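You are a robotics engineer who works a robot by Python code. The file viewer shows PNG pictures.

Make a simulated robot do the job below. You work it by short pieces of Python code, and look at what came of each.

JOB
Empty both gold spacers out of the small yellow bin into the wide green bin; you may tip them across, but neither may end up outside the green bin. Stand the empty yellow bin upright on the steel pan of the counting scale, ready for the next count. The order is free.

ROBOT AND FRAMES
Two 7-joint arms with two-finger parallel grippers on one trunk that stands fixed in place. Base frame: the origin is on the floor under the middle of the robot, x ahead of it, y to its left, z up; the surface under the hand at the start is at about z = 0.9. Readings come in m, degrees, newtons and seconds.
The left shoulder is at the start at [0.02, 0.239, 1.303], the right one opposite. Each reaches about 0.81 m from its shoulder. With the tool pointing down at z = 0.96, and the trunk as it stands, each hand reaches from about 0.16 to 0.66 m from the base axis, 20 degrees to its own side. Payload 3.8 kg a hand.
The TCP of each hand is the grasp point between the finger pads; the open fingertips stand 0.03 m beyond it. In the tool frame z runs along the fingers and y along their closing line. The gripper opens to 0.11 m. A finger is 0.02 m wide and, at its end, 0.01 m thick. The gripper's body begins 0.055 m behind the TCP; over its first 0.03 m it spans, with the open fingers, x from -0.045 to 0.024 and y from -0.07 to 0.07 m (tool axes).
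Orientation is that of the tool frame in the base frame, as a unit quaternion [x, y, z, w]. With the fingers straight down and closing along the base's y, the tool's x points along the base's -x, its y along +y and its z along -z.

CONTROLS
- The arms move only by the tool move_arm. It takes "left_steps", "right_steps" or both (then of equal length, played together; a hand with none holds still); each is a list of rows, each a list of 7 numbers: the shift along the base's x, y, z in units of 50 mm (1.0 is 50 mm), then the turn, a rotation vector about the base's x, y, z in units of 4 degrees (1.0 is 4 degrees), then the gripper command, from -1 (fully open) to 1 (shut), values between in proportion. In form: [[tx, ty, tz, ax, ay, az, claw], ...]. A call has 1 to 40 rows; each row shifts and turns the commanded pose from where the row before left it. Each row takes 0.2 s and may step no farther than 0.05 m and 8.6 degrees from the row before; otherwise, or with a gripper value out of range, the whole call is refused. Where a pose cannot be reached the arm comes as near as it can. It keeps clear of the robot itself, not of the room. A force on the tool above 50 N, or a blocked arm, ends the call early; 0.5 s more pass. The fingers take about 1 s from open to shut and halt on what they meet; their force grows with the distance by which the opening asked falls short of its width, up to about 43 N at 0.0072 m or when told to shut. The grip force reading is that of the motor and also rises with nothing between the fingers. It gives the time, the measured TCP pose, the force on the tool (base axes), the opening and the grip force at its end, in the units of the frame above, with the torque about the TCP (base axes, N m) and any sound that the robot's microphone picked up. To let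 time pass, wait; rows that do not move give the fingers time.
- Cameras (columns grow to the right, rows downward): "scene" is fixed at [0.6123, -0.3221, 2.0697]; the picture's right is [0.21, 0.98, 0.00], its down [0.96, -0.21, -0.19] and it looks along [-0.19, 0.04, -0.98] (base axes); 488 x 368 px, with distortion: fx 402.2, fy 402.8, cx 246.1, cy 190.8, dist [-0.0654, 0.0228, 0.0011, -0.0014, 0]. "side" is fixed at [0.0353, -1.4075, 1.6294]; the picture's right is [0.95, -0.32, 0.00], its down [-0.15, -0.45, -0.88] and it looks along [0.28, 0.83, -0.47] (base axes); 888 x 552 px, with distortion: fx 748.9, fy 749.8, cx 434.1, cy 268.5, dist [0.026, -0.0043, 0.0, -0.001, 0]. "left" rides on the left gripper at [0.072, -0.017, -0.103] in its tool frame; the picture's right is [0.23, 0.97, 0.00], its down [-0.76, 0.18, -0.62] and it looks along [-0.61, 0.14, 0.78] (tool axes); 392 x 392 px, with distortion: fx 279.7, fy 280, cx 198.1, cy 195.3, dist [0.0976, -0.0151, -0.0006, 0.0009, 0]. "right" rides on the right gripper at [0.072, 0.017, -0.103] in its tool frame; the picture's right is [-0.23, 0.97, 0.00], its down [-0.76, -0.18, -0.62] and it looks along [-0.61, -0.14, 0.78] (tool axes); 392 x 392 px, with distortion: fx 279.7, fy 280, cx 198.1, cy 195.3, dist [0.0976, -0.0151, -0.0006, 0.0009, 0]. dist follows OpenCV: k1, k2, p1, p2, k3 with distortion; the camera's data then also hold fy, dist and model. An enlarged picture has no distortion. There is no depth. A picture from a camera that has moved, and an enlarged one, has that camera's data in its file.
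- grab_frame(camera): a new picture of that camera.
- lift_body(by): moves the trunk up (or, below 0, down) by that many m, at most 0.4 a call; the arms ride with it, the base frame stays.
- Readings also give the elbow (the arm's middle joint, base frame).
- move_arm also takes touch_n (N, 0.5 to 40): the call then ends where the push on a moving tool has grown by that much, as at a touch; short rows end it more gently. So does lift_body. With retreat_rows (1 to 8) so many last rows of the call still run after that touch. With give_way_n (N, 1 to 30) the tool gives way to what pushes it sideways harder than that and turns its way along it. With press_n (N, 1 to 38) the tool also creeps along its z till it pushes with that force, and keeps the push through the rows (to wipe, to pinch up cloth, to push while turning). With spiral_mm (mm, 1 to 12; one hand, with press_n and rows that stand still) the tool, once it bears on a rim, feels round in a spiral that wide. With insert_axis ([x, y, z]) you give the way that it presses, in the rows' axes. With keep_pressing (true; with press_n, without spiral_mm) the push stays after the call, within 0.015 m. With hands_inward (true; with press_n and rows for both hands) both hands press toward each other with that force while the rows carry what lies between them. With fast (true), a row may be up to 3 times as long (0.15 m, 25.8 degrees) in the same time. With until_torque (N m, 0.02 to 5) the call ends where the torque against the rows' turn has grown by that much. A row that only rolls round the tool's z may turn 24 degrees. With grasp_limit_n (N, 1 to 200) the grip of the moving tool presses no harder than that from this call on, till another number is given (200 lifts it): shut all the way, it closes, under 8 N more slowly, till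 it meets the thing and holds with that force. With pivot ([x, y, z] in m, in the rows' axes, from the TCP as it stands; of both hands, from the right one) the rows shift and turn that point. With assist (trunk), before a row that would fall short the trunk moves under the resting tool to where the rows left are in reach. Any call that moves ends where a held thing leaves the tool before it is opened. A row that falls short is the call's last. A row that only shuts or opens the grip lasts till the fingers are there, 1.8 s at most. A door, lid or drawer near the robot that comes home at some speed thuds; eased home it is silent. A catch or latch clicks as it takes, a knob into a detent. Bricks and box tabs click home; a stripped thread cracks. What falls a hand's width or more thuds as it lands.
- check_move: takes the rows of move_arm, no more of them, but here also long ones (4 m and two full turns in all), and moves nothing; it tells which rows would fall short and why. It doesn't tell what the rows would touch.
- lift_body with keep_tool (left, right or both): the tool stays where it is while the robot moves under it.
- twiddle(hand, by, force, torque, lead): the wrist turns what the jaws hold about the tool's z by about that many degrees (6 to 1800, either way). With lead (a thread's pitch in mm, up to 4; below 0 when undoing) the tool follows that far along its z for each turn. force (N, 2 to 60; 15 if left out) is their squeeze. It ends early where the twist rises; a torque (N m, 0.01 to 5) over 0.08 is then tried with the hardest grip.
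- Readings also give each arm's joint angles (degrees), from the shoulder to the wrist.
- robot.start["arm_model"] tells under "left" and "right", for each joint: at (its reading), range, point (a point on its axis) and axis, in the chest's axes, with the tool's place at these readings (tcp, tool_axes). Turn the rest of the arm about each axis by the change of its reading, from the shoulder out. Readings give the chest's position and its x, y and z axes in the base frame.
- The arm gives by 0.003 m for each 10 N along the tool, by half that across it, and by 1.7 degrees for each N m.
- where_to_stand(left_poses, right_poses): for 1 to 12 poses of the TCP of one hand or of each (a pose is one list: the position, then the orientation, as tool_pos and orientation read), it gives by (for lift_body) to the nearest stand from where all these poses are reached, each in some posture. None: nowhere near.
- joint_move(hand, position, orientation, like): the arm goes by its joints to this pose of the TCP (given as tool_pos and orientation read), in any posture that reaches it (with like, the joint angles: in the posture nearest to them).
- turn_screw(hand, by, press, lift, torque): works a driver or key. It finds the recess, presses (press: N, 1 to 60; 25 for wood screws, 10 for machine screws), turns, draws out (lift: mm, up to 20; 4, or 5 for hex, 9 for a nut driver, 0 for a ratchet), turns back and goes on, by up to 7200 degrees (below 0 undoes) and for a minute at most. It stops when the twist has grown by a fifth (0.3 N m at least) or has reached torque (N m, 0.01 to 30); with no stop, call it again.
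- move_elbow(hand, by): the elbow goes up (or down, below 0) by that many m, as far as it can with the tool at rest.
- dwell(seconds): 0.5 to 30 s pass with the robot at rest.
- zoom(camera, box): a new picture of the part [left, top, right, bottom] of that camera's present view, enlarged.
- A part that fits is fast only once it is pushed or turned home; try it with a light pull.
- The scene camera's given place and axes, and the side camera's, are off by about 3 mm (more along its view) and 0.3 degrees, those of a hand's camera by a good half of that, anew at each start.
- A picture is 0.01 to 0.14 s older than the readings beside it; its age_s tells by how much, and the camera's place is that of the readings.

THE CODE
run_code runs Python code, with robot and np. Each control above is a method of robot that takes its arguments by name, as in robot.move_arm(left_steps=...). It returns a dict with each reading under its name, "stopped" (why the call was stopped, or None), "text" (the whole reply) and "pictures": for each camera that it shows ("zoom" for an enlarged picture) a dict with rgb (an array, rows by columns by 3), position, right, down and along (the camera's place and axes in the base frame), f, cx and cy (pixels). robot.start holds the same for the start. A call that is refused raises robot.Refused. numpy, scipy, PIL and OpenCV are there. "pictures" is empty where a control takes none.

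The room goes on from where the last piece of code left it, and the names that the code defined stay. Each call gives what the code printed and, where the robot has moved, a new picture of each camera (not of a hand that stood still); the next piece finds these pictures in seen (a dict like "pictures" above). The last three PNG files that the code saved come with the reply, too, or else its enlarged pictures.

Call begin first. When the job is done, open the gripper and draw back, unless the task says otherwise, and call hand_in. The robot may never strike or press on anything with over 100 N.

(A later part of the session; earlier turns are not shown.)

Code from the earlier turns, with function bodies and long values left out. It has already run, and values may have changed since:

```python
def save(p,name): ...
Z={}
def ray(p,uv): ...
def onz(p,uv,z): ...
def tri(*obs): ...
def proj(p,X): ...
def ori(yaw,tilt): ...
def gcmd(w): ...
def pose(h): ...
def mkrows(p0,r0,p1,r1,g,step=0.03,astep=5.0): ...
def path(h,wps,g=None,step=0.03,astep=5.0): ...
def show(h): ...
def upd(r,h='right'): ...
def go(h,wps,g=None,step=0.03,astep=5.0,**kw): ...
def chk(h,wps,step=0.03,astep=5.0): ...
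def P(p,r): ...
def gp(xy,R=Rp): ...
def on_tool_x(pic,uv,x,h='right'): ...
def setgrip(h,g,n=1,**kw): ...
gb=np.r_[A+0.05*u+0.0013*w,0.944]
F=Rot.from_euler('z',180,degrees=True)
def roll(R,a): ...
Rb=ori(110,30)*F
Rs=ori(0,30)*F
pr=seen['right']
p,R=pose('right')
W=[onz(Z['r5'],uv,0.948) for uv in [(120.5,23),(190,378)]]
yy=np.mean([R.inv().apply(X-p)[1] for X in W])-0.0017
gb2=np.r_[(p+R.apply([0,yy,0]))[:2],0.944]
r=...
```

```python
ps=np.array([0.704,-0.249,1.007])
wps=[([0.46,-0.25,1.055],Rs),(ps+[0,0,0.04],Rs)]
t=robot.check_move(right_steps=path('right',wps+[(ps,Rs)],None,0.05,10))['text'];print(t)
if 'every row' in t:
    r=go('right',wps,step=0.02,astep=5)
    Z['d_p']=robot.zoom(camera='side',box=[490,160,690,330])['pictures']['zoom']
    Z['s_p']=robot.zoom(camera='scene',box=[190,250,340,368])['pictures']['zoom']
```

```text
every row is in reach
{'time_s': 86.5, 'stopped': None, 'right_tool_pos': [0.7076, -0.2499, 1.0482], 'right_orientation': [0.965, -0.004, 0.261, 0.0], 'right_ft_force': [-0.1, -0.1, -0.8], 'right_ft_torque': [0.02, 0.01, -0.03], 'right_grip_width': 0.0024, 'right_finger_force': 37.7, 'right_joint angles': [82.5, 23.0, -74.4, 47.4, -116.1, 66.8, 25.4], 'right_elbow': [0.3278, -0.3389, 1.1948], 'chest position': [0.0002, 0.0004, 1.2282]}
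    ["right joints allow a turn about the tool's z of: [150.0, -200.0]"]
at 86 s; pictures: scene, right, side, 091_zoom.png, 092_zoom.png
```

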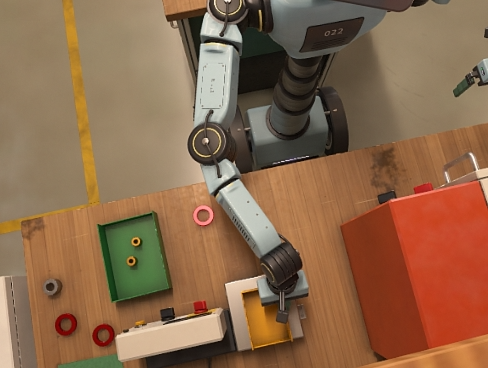

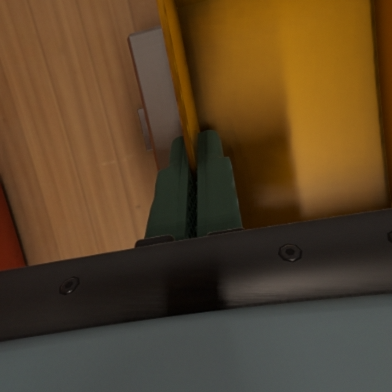

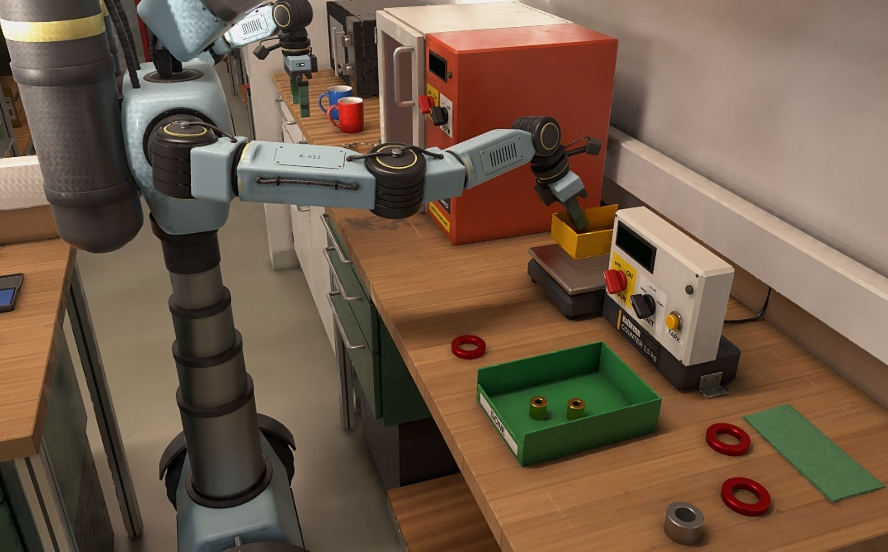

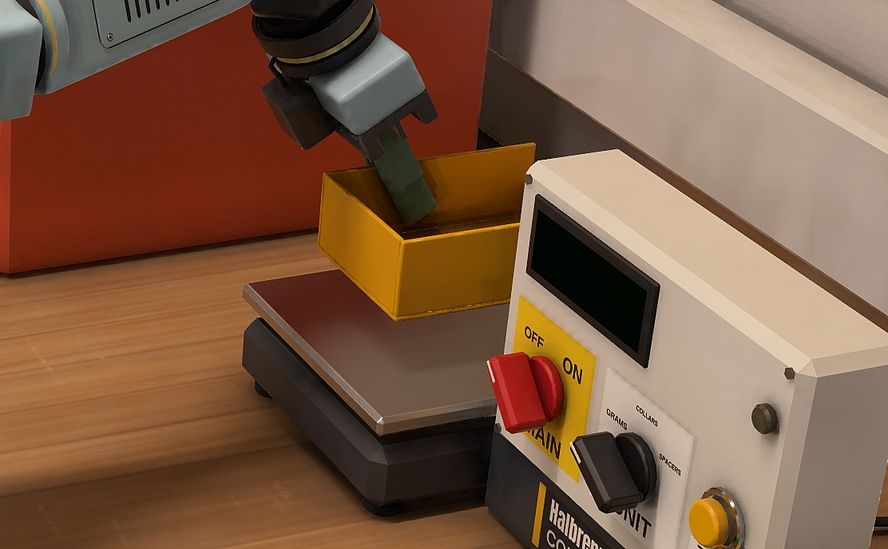

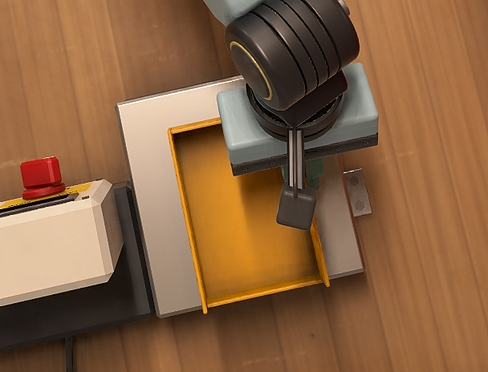

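```python
Dq=tri((Z['s_p'],(168,129)),(Z['d_p'],(403,240)));Bq=tri((Z['s_p'],(329,287)),(Z['d_p'],(535,144)))
print(Dq,Bq)
c=(Dq[0]+Bq[0])/2;print('centre',c)
p,R=pose('right')
sh=np.array([0.7265,-0.2995])-c[:2];print('shift',sh)
assert np.linalg.norm(sh)<0.015
ps=np.r_[p[:2]+sh,1.007]
r=go('right',[(ps+[0,0,0.015],Rs)],step=0.01,touch_n=4)
if r['stopped'] is None:
    r=go('right',[(ps+[0,0,-0.008],Rs)],step=0.0015,touch_n=2.5)
```

```text
(array([ 0.6631, -0.3469,  1.0513]), [0.0025, 0.0025]) (array([ 0.8059, -0.2494,  1.0489]), [0.0016, 0.0016])
centre [ 0.7345 -0.2981  1.0501]
shift [-0.008  -0.0014]
{'time_s': 87.9, 'stopped': None, 'right_tool_pos': [0.6981, -0.2521, 1.0224], 'right_orientation': [0.966, 0.0, 0.259, 0.002], 'right_ft_force': [0.6, 0.4, -0.3], 'right_ft_torque': [0.05, 0.03, 0.01], 'right_grip_width': 0.0024, 'right_finger_force': 37.2, 'right_joint angles': [79.8, 25.2, -75.2, 51.5, -117.4, 65.3, 27.7], 'right_elbow': [0.3209, -0.35, 1.1817], 'chest position': [0.0003, 0.0004, 1.2282]}
    ["right joints allow a turn about the tool's z of: [150.0, -200.0]"]
{'time_s': 90.3, 'stopped': "stopped in row 9 (right hand): the force on the tool changed by as much as was asked; the commanded pose now lies on the row's line, as far along as the tool got", 'right_tool_pos': [0.699, -0.2492, 1.0112], 'right_orientation': [0.966, -0.001, 0.259, 0.002], 'right_ft_force': [0.6, 0.1, 1.3], 'right_ft_torque': [0.04, 0.08, -0.01], 'right_grip_width': 0.0024, 'right_finger_force': 37.2, 'right_joint angles': [79.0, 24.5, -75.4, 50.5, -117.7, 64.2, 27.7], 'right_elbow': [0.3218, -0.346, 1.1784], 'chest position': [0.0001, 0.0005, 1.2282]}
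    ["right joints allow a turn about the tool's z of: [150.0, -200.0]", "stopped in row 9 (right hand): the force on the tool changed by as much as was asked; the commanded pose now lies on the row's line, as far along as the tool got"]
at 90 s; pictures: scene, right, side
```

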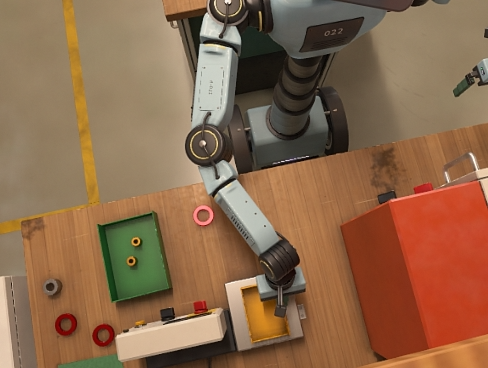

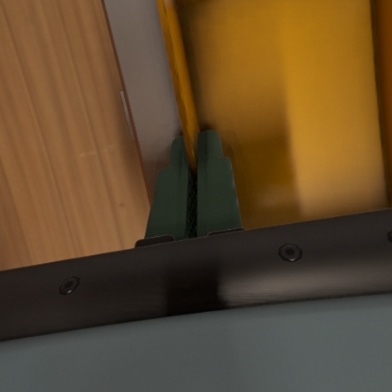

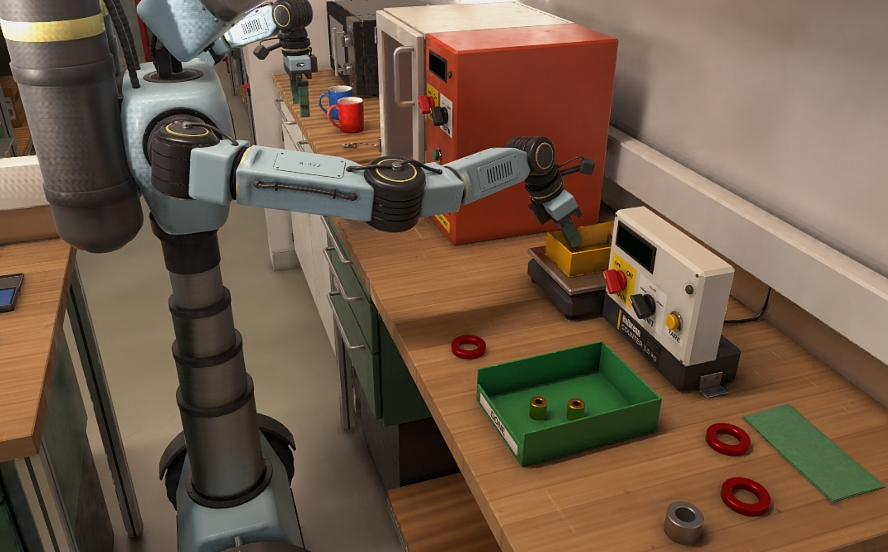

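```python
r=setgrip('right',gcmd(0.008),3)
r=setgrip('right',gcmd(0.026),3)
p,R=pose('right')
r=go('right',[(p+[-0.005,0,0.075],Rs)],step=0.012,touch_n=5)
if r['stopped'] is None:
    r=go('right',[([0.60,-0.25,1.13],Rs),([0.42,-0.27,1.15],ori(0,15)*F)],step=0.025)
    r=setgrip('right',-1.0,2)
```

```text
{'time_s': 91.3, 'stopped': None, 'right_tool_pos': [0.699, -0.2492, 1.011], 'right_orientation': [0.966, -0.001, 0.259, 0.002], 'right_ft_force': [0.4, 1.0, 0.4], 'right_ft_torque': [0.0, -0.01, 0.01], 'right_grip_width': 0.0087, 'right_finger_force': 0.0, 'right_joint angles': [79.0, 24.6, -75.4, 50.6, -117.7, 64.2, 27.7], 'right_elbow': [0.3218, -0.346, 1.1784], 'chest position': [0.0002, 0.0005, 1.2282]}
    ["right joints allow a turn about the tool's z of: [150.0, -200.0]"]
{'time_s': 92.3, 'stopped': None, 'right_tool_pos': [0.699, -0.2493, 1.0111], 'right_orientation': [0.966, -0.001, 0.259, 0.002], 'right_ft_force': [-0.3, -0.3, 0.1], 'right_ft_torque': [0.0, -0.05, 0.01], 'right_grip_width': 0.0257, 'right_finger_force': 0.0, 'right_joint angles': [79.0, 24.6, -75.4, 50.6, -117.7, 64.2, 27.7], 'right_elbow': [0.3218, -0.346, 1.1784], 'chest position': [0.0002, 0.0005, 1.2282]}
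    ["right joints allow a turn about the tool's z of: [150.0, -200.0]"]
{'time_s': 95.7, 'stopped': None, 'right_tool_pos': [0.6936, -0.2503, 1.0881], 'right_orientation': [0.966, -0.001, 0.259, 0.002], 'right_ft_force': [-0.1, 0.0, -0.3], 'right_ft_torque': [-0.01, 0.03, -0.02], 'right_grip_width': 0.0257, 'right_finger_force': 0.0, 'right_joint angles': [85.4, 26.1, -73.9, 54.2, -115.5, 72.0, 27.8], 'right_elbow': [0.3217, -0.3535, 1.2127], 'chest position': [0.0001, 0.0005, 1.2282]}
    ["right joints allow a turn about the tool's z of: [150.0, -200.0]"]
{'time_s': 98.8, 'stopped': None, 'right_tool_pos': [0.4194, -0.2705, 1.1481], 'right_orientation': [0.991, 0.001, 0.133, -0.004], 'right_ft_force': [0.6, 0.2, 0.4], 'right_ft_torque': [0.0, 0.01, -0.01], 'right_grip_width': 0.0257, 'right_finger_force': 0.1, 'right_joint angles': [86.3, 59.3, -65.8, 119.1, -94.4, 101.1, 57.4], 'right_elbow': [0.2084, -0.501, 1.2285], 'chest position': [0.0002, 0.0005, 1.2282]}
    ["right joints allow a turn about the tool's z of: [110.0, -230.0]"]
{'time_s': 99.9, 'stopped': None, 'right_tool_pos': [0.4193, -0.2705, 1.1483], 'right_orientation': [0.991, 0.001, 0.132, -0.004], 'right_ft_force': [-0.1, 0.1, 0.2], 'right_ft_torque': [0.01, 0.03, 0.01], 'right_grip_width': 0.1095, 'right_finger_force': 0.0, 'right_joint angles': [86.4, 59.2, -65.7, 119.0, -94.3, 101.2, 57.4], 'right_elbow': [0.2084, -0.501, 1.2285], 'chest position': [0.0002, 0.0005, 1.2282]}
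    ["right joints allow a turn about the tool's z of: [110.0, -230.0]"]
at 100 s; pictures: scene, right, side
```

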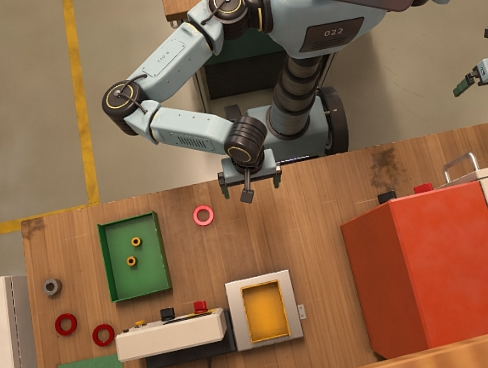

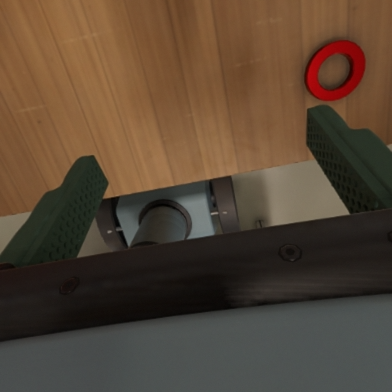

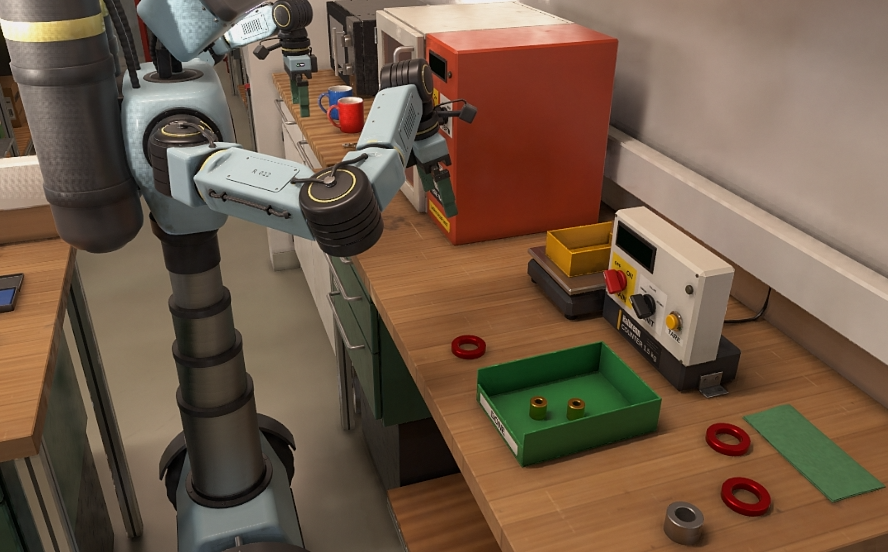

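```python
robot.dwell(seconds=3)
robot.zoom(camera='scene',box=[190,250,340,368])
robot.zoom(camera='side',box=[440,190,770,480])
robot.zoom(camera='scene',box=[80,195,240,325])
```

```text
at 103 s; pictures: scene, side, 104_zoom.png, 105_zoom.png, 106_zoom.png
```

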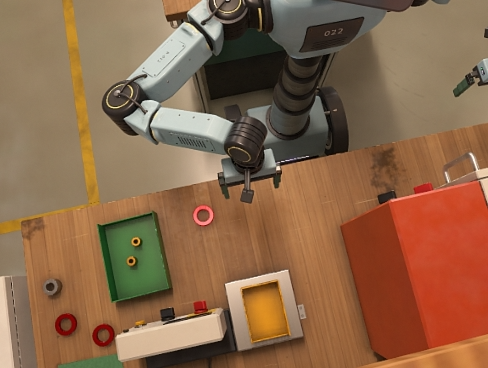

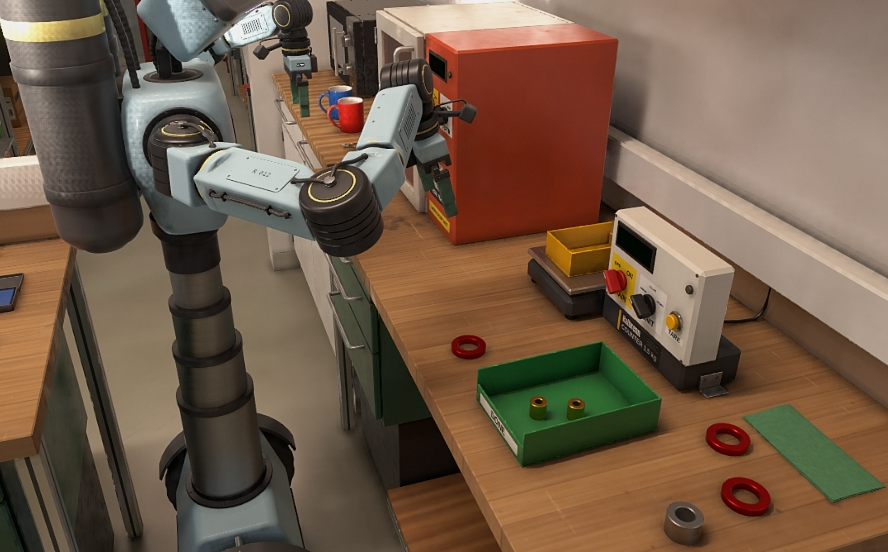

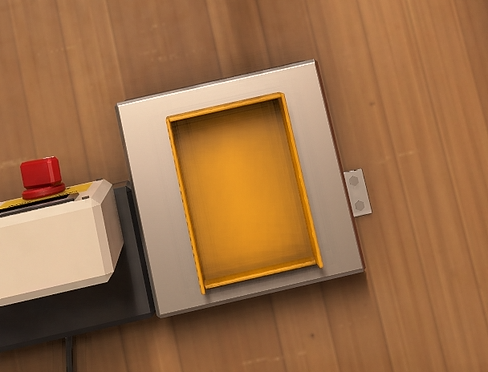

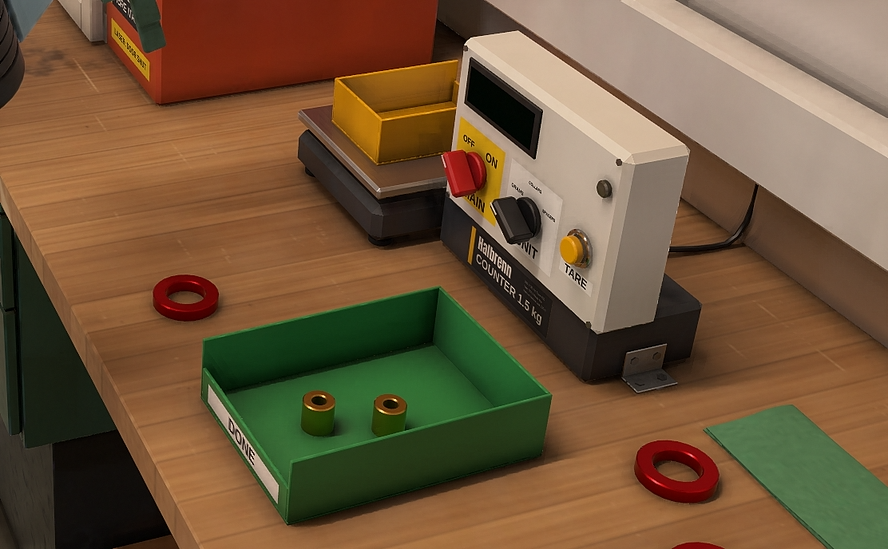

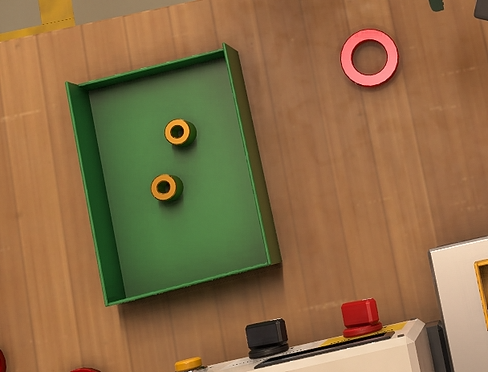

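Request:
hand_in()

```text
Handed in.
```

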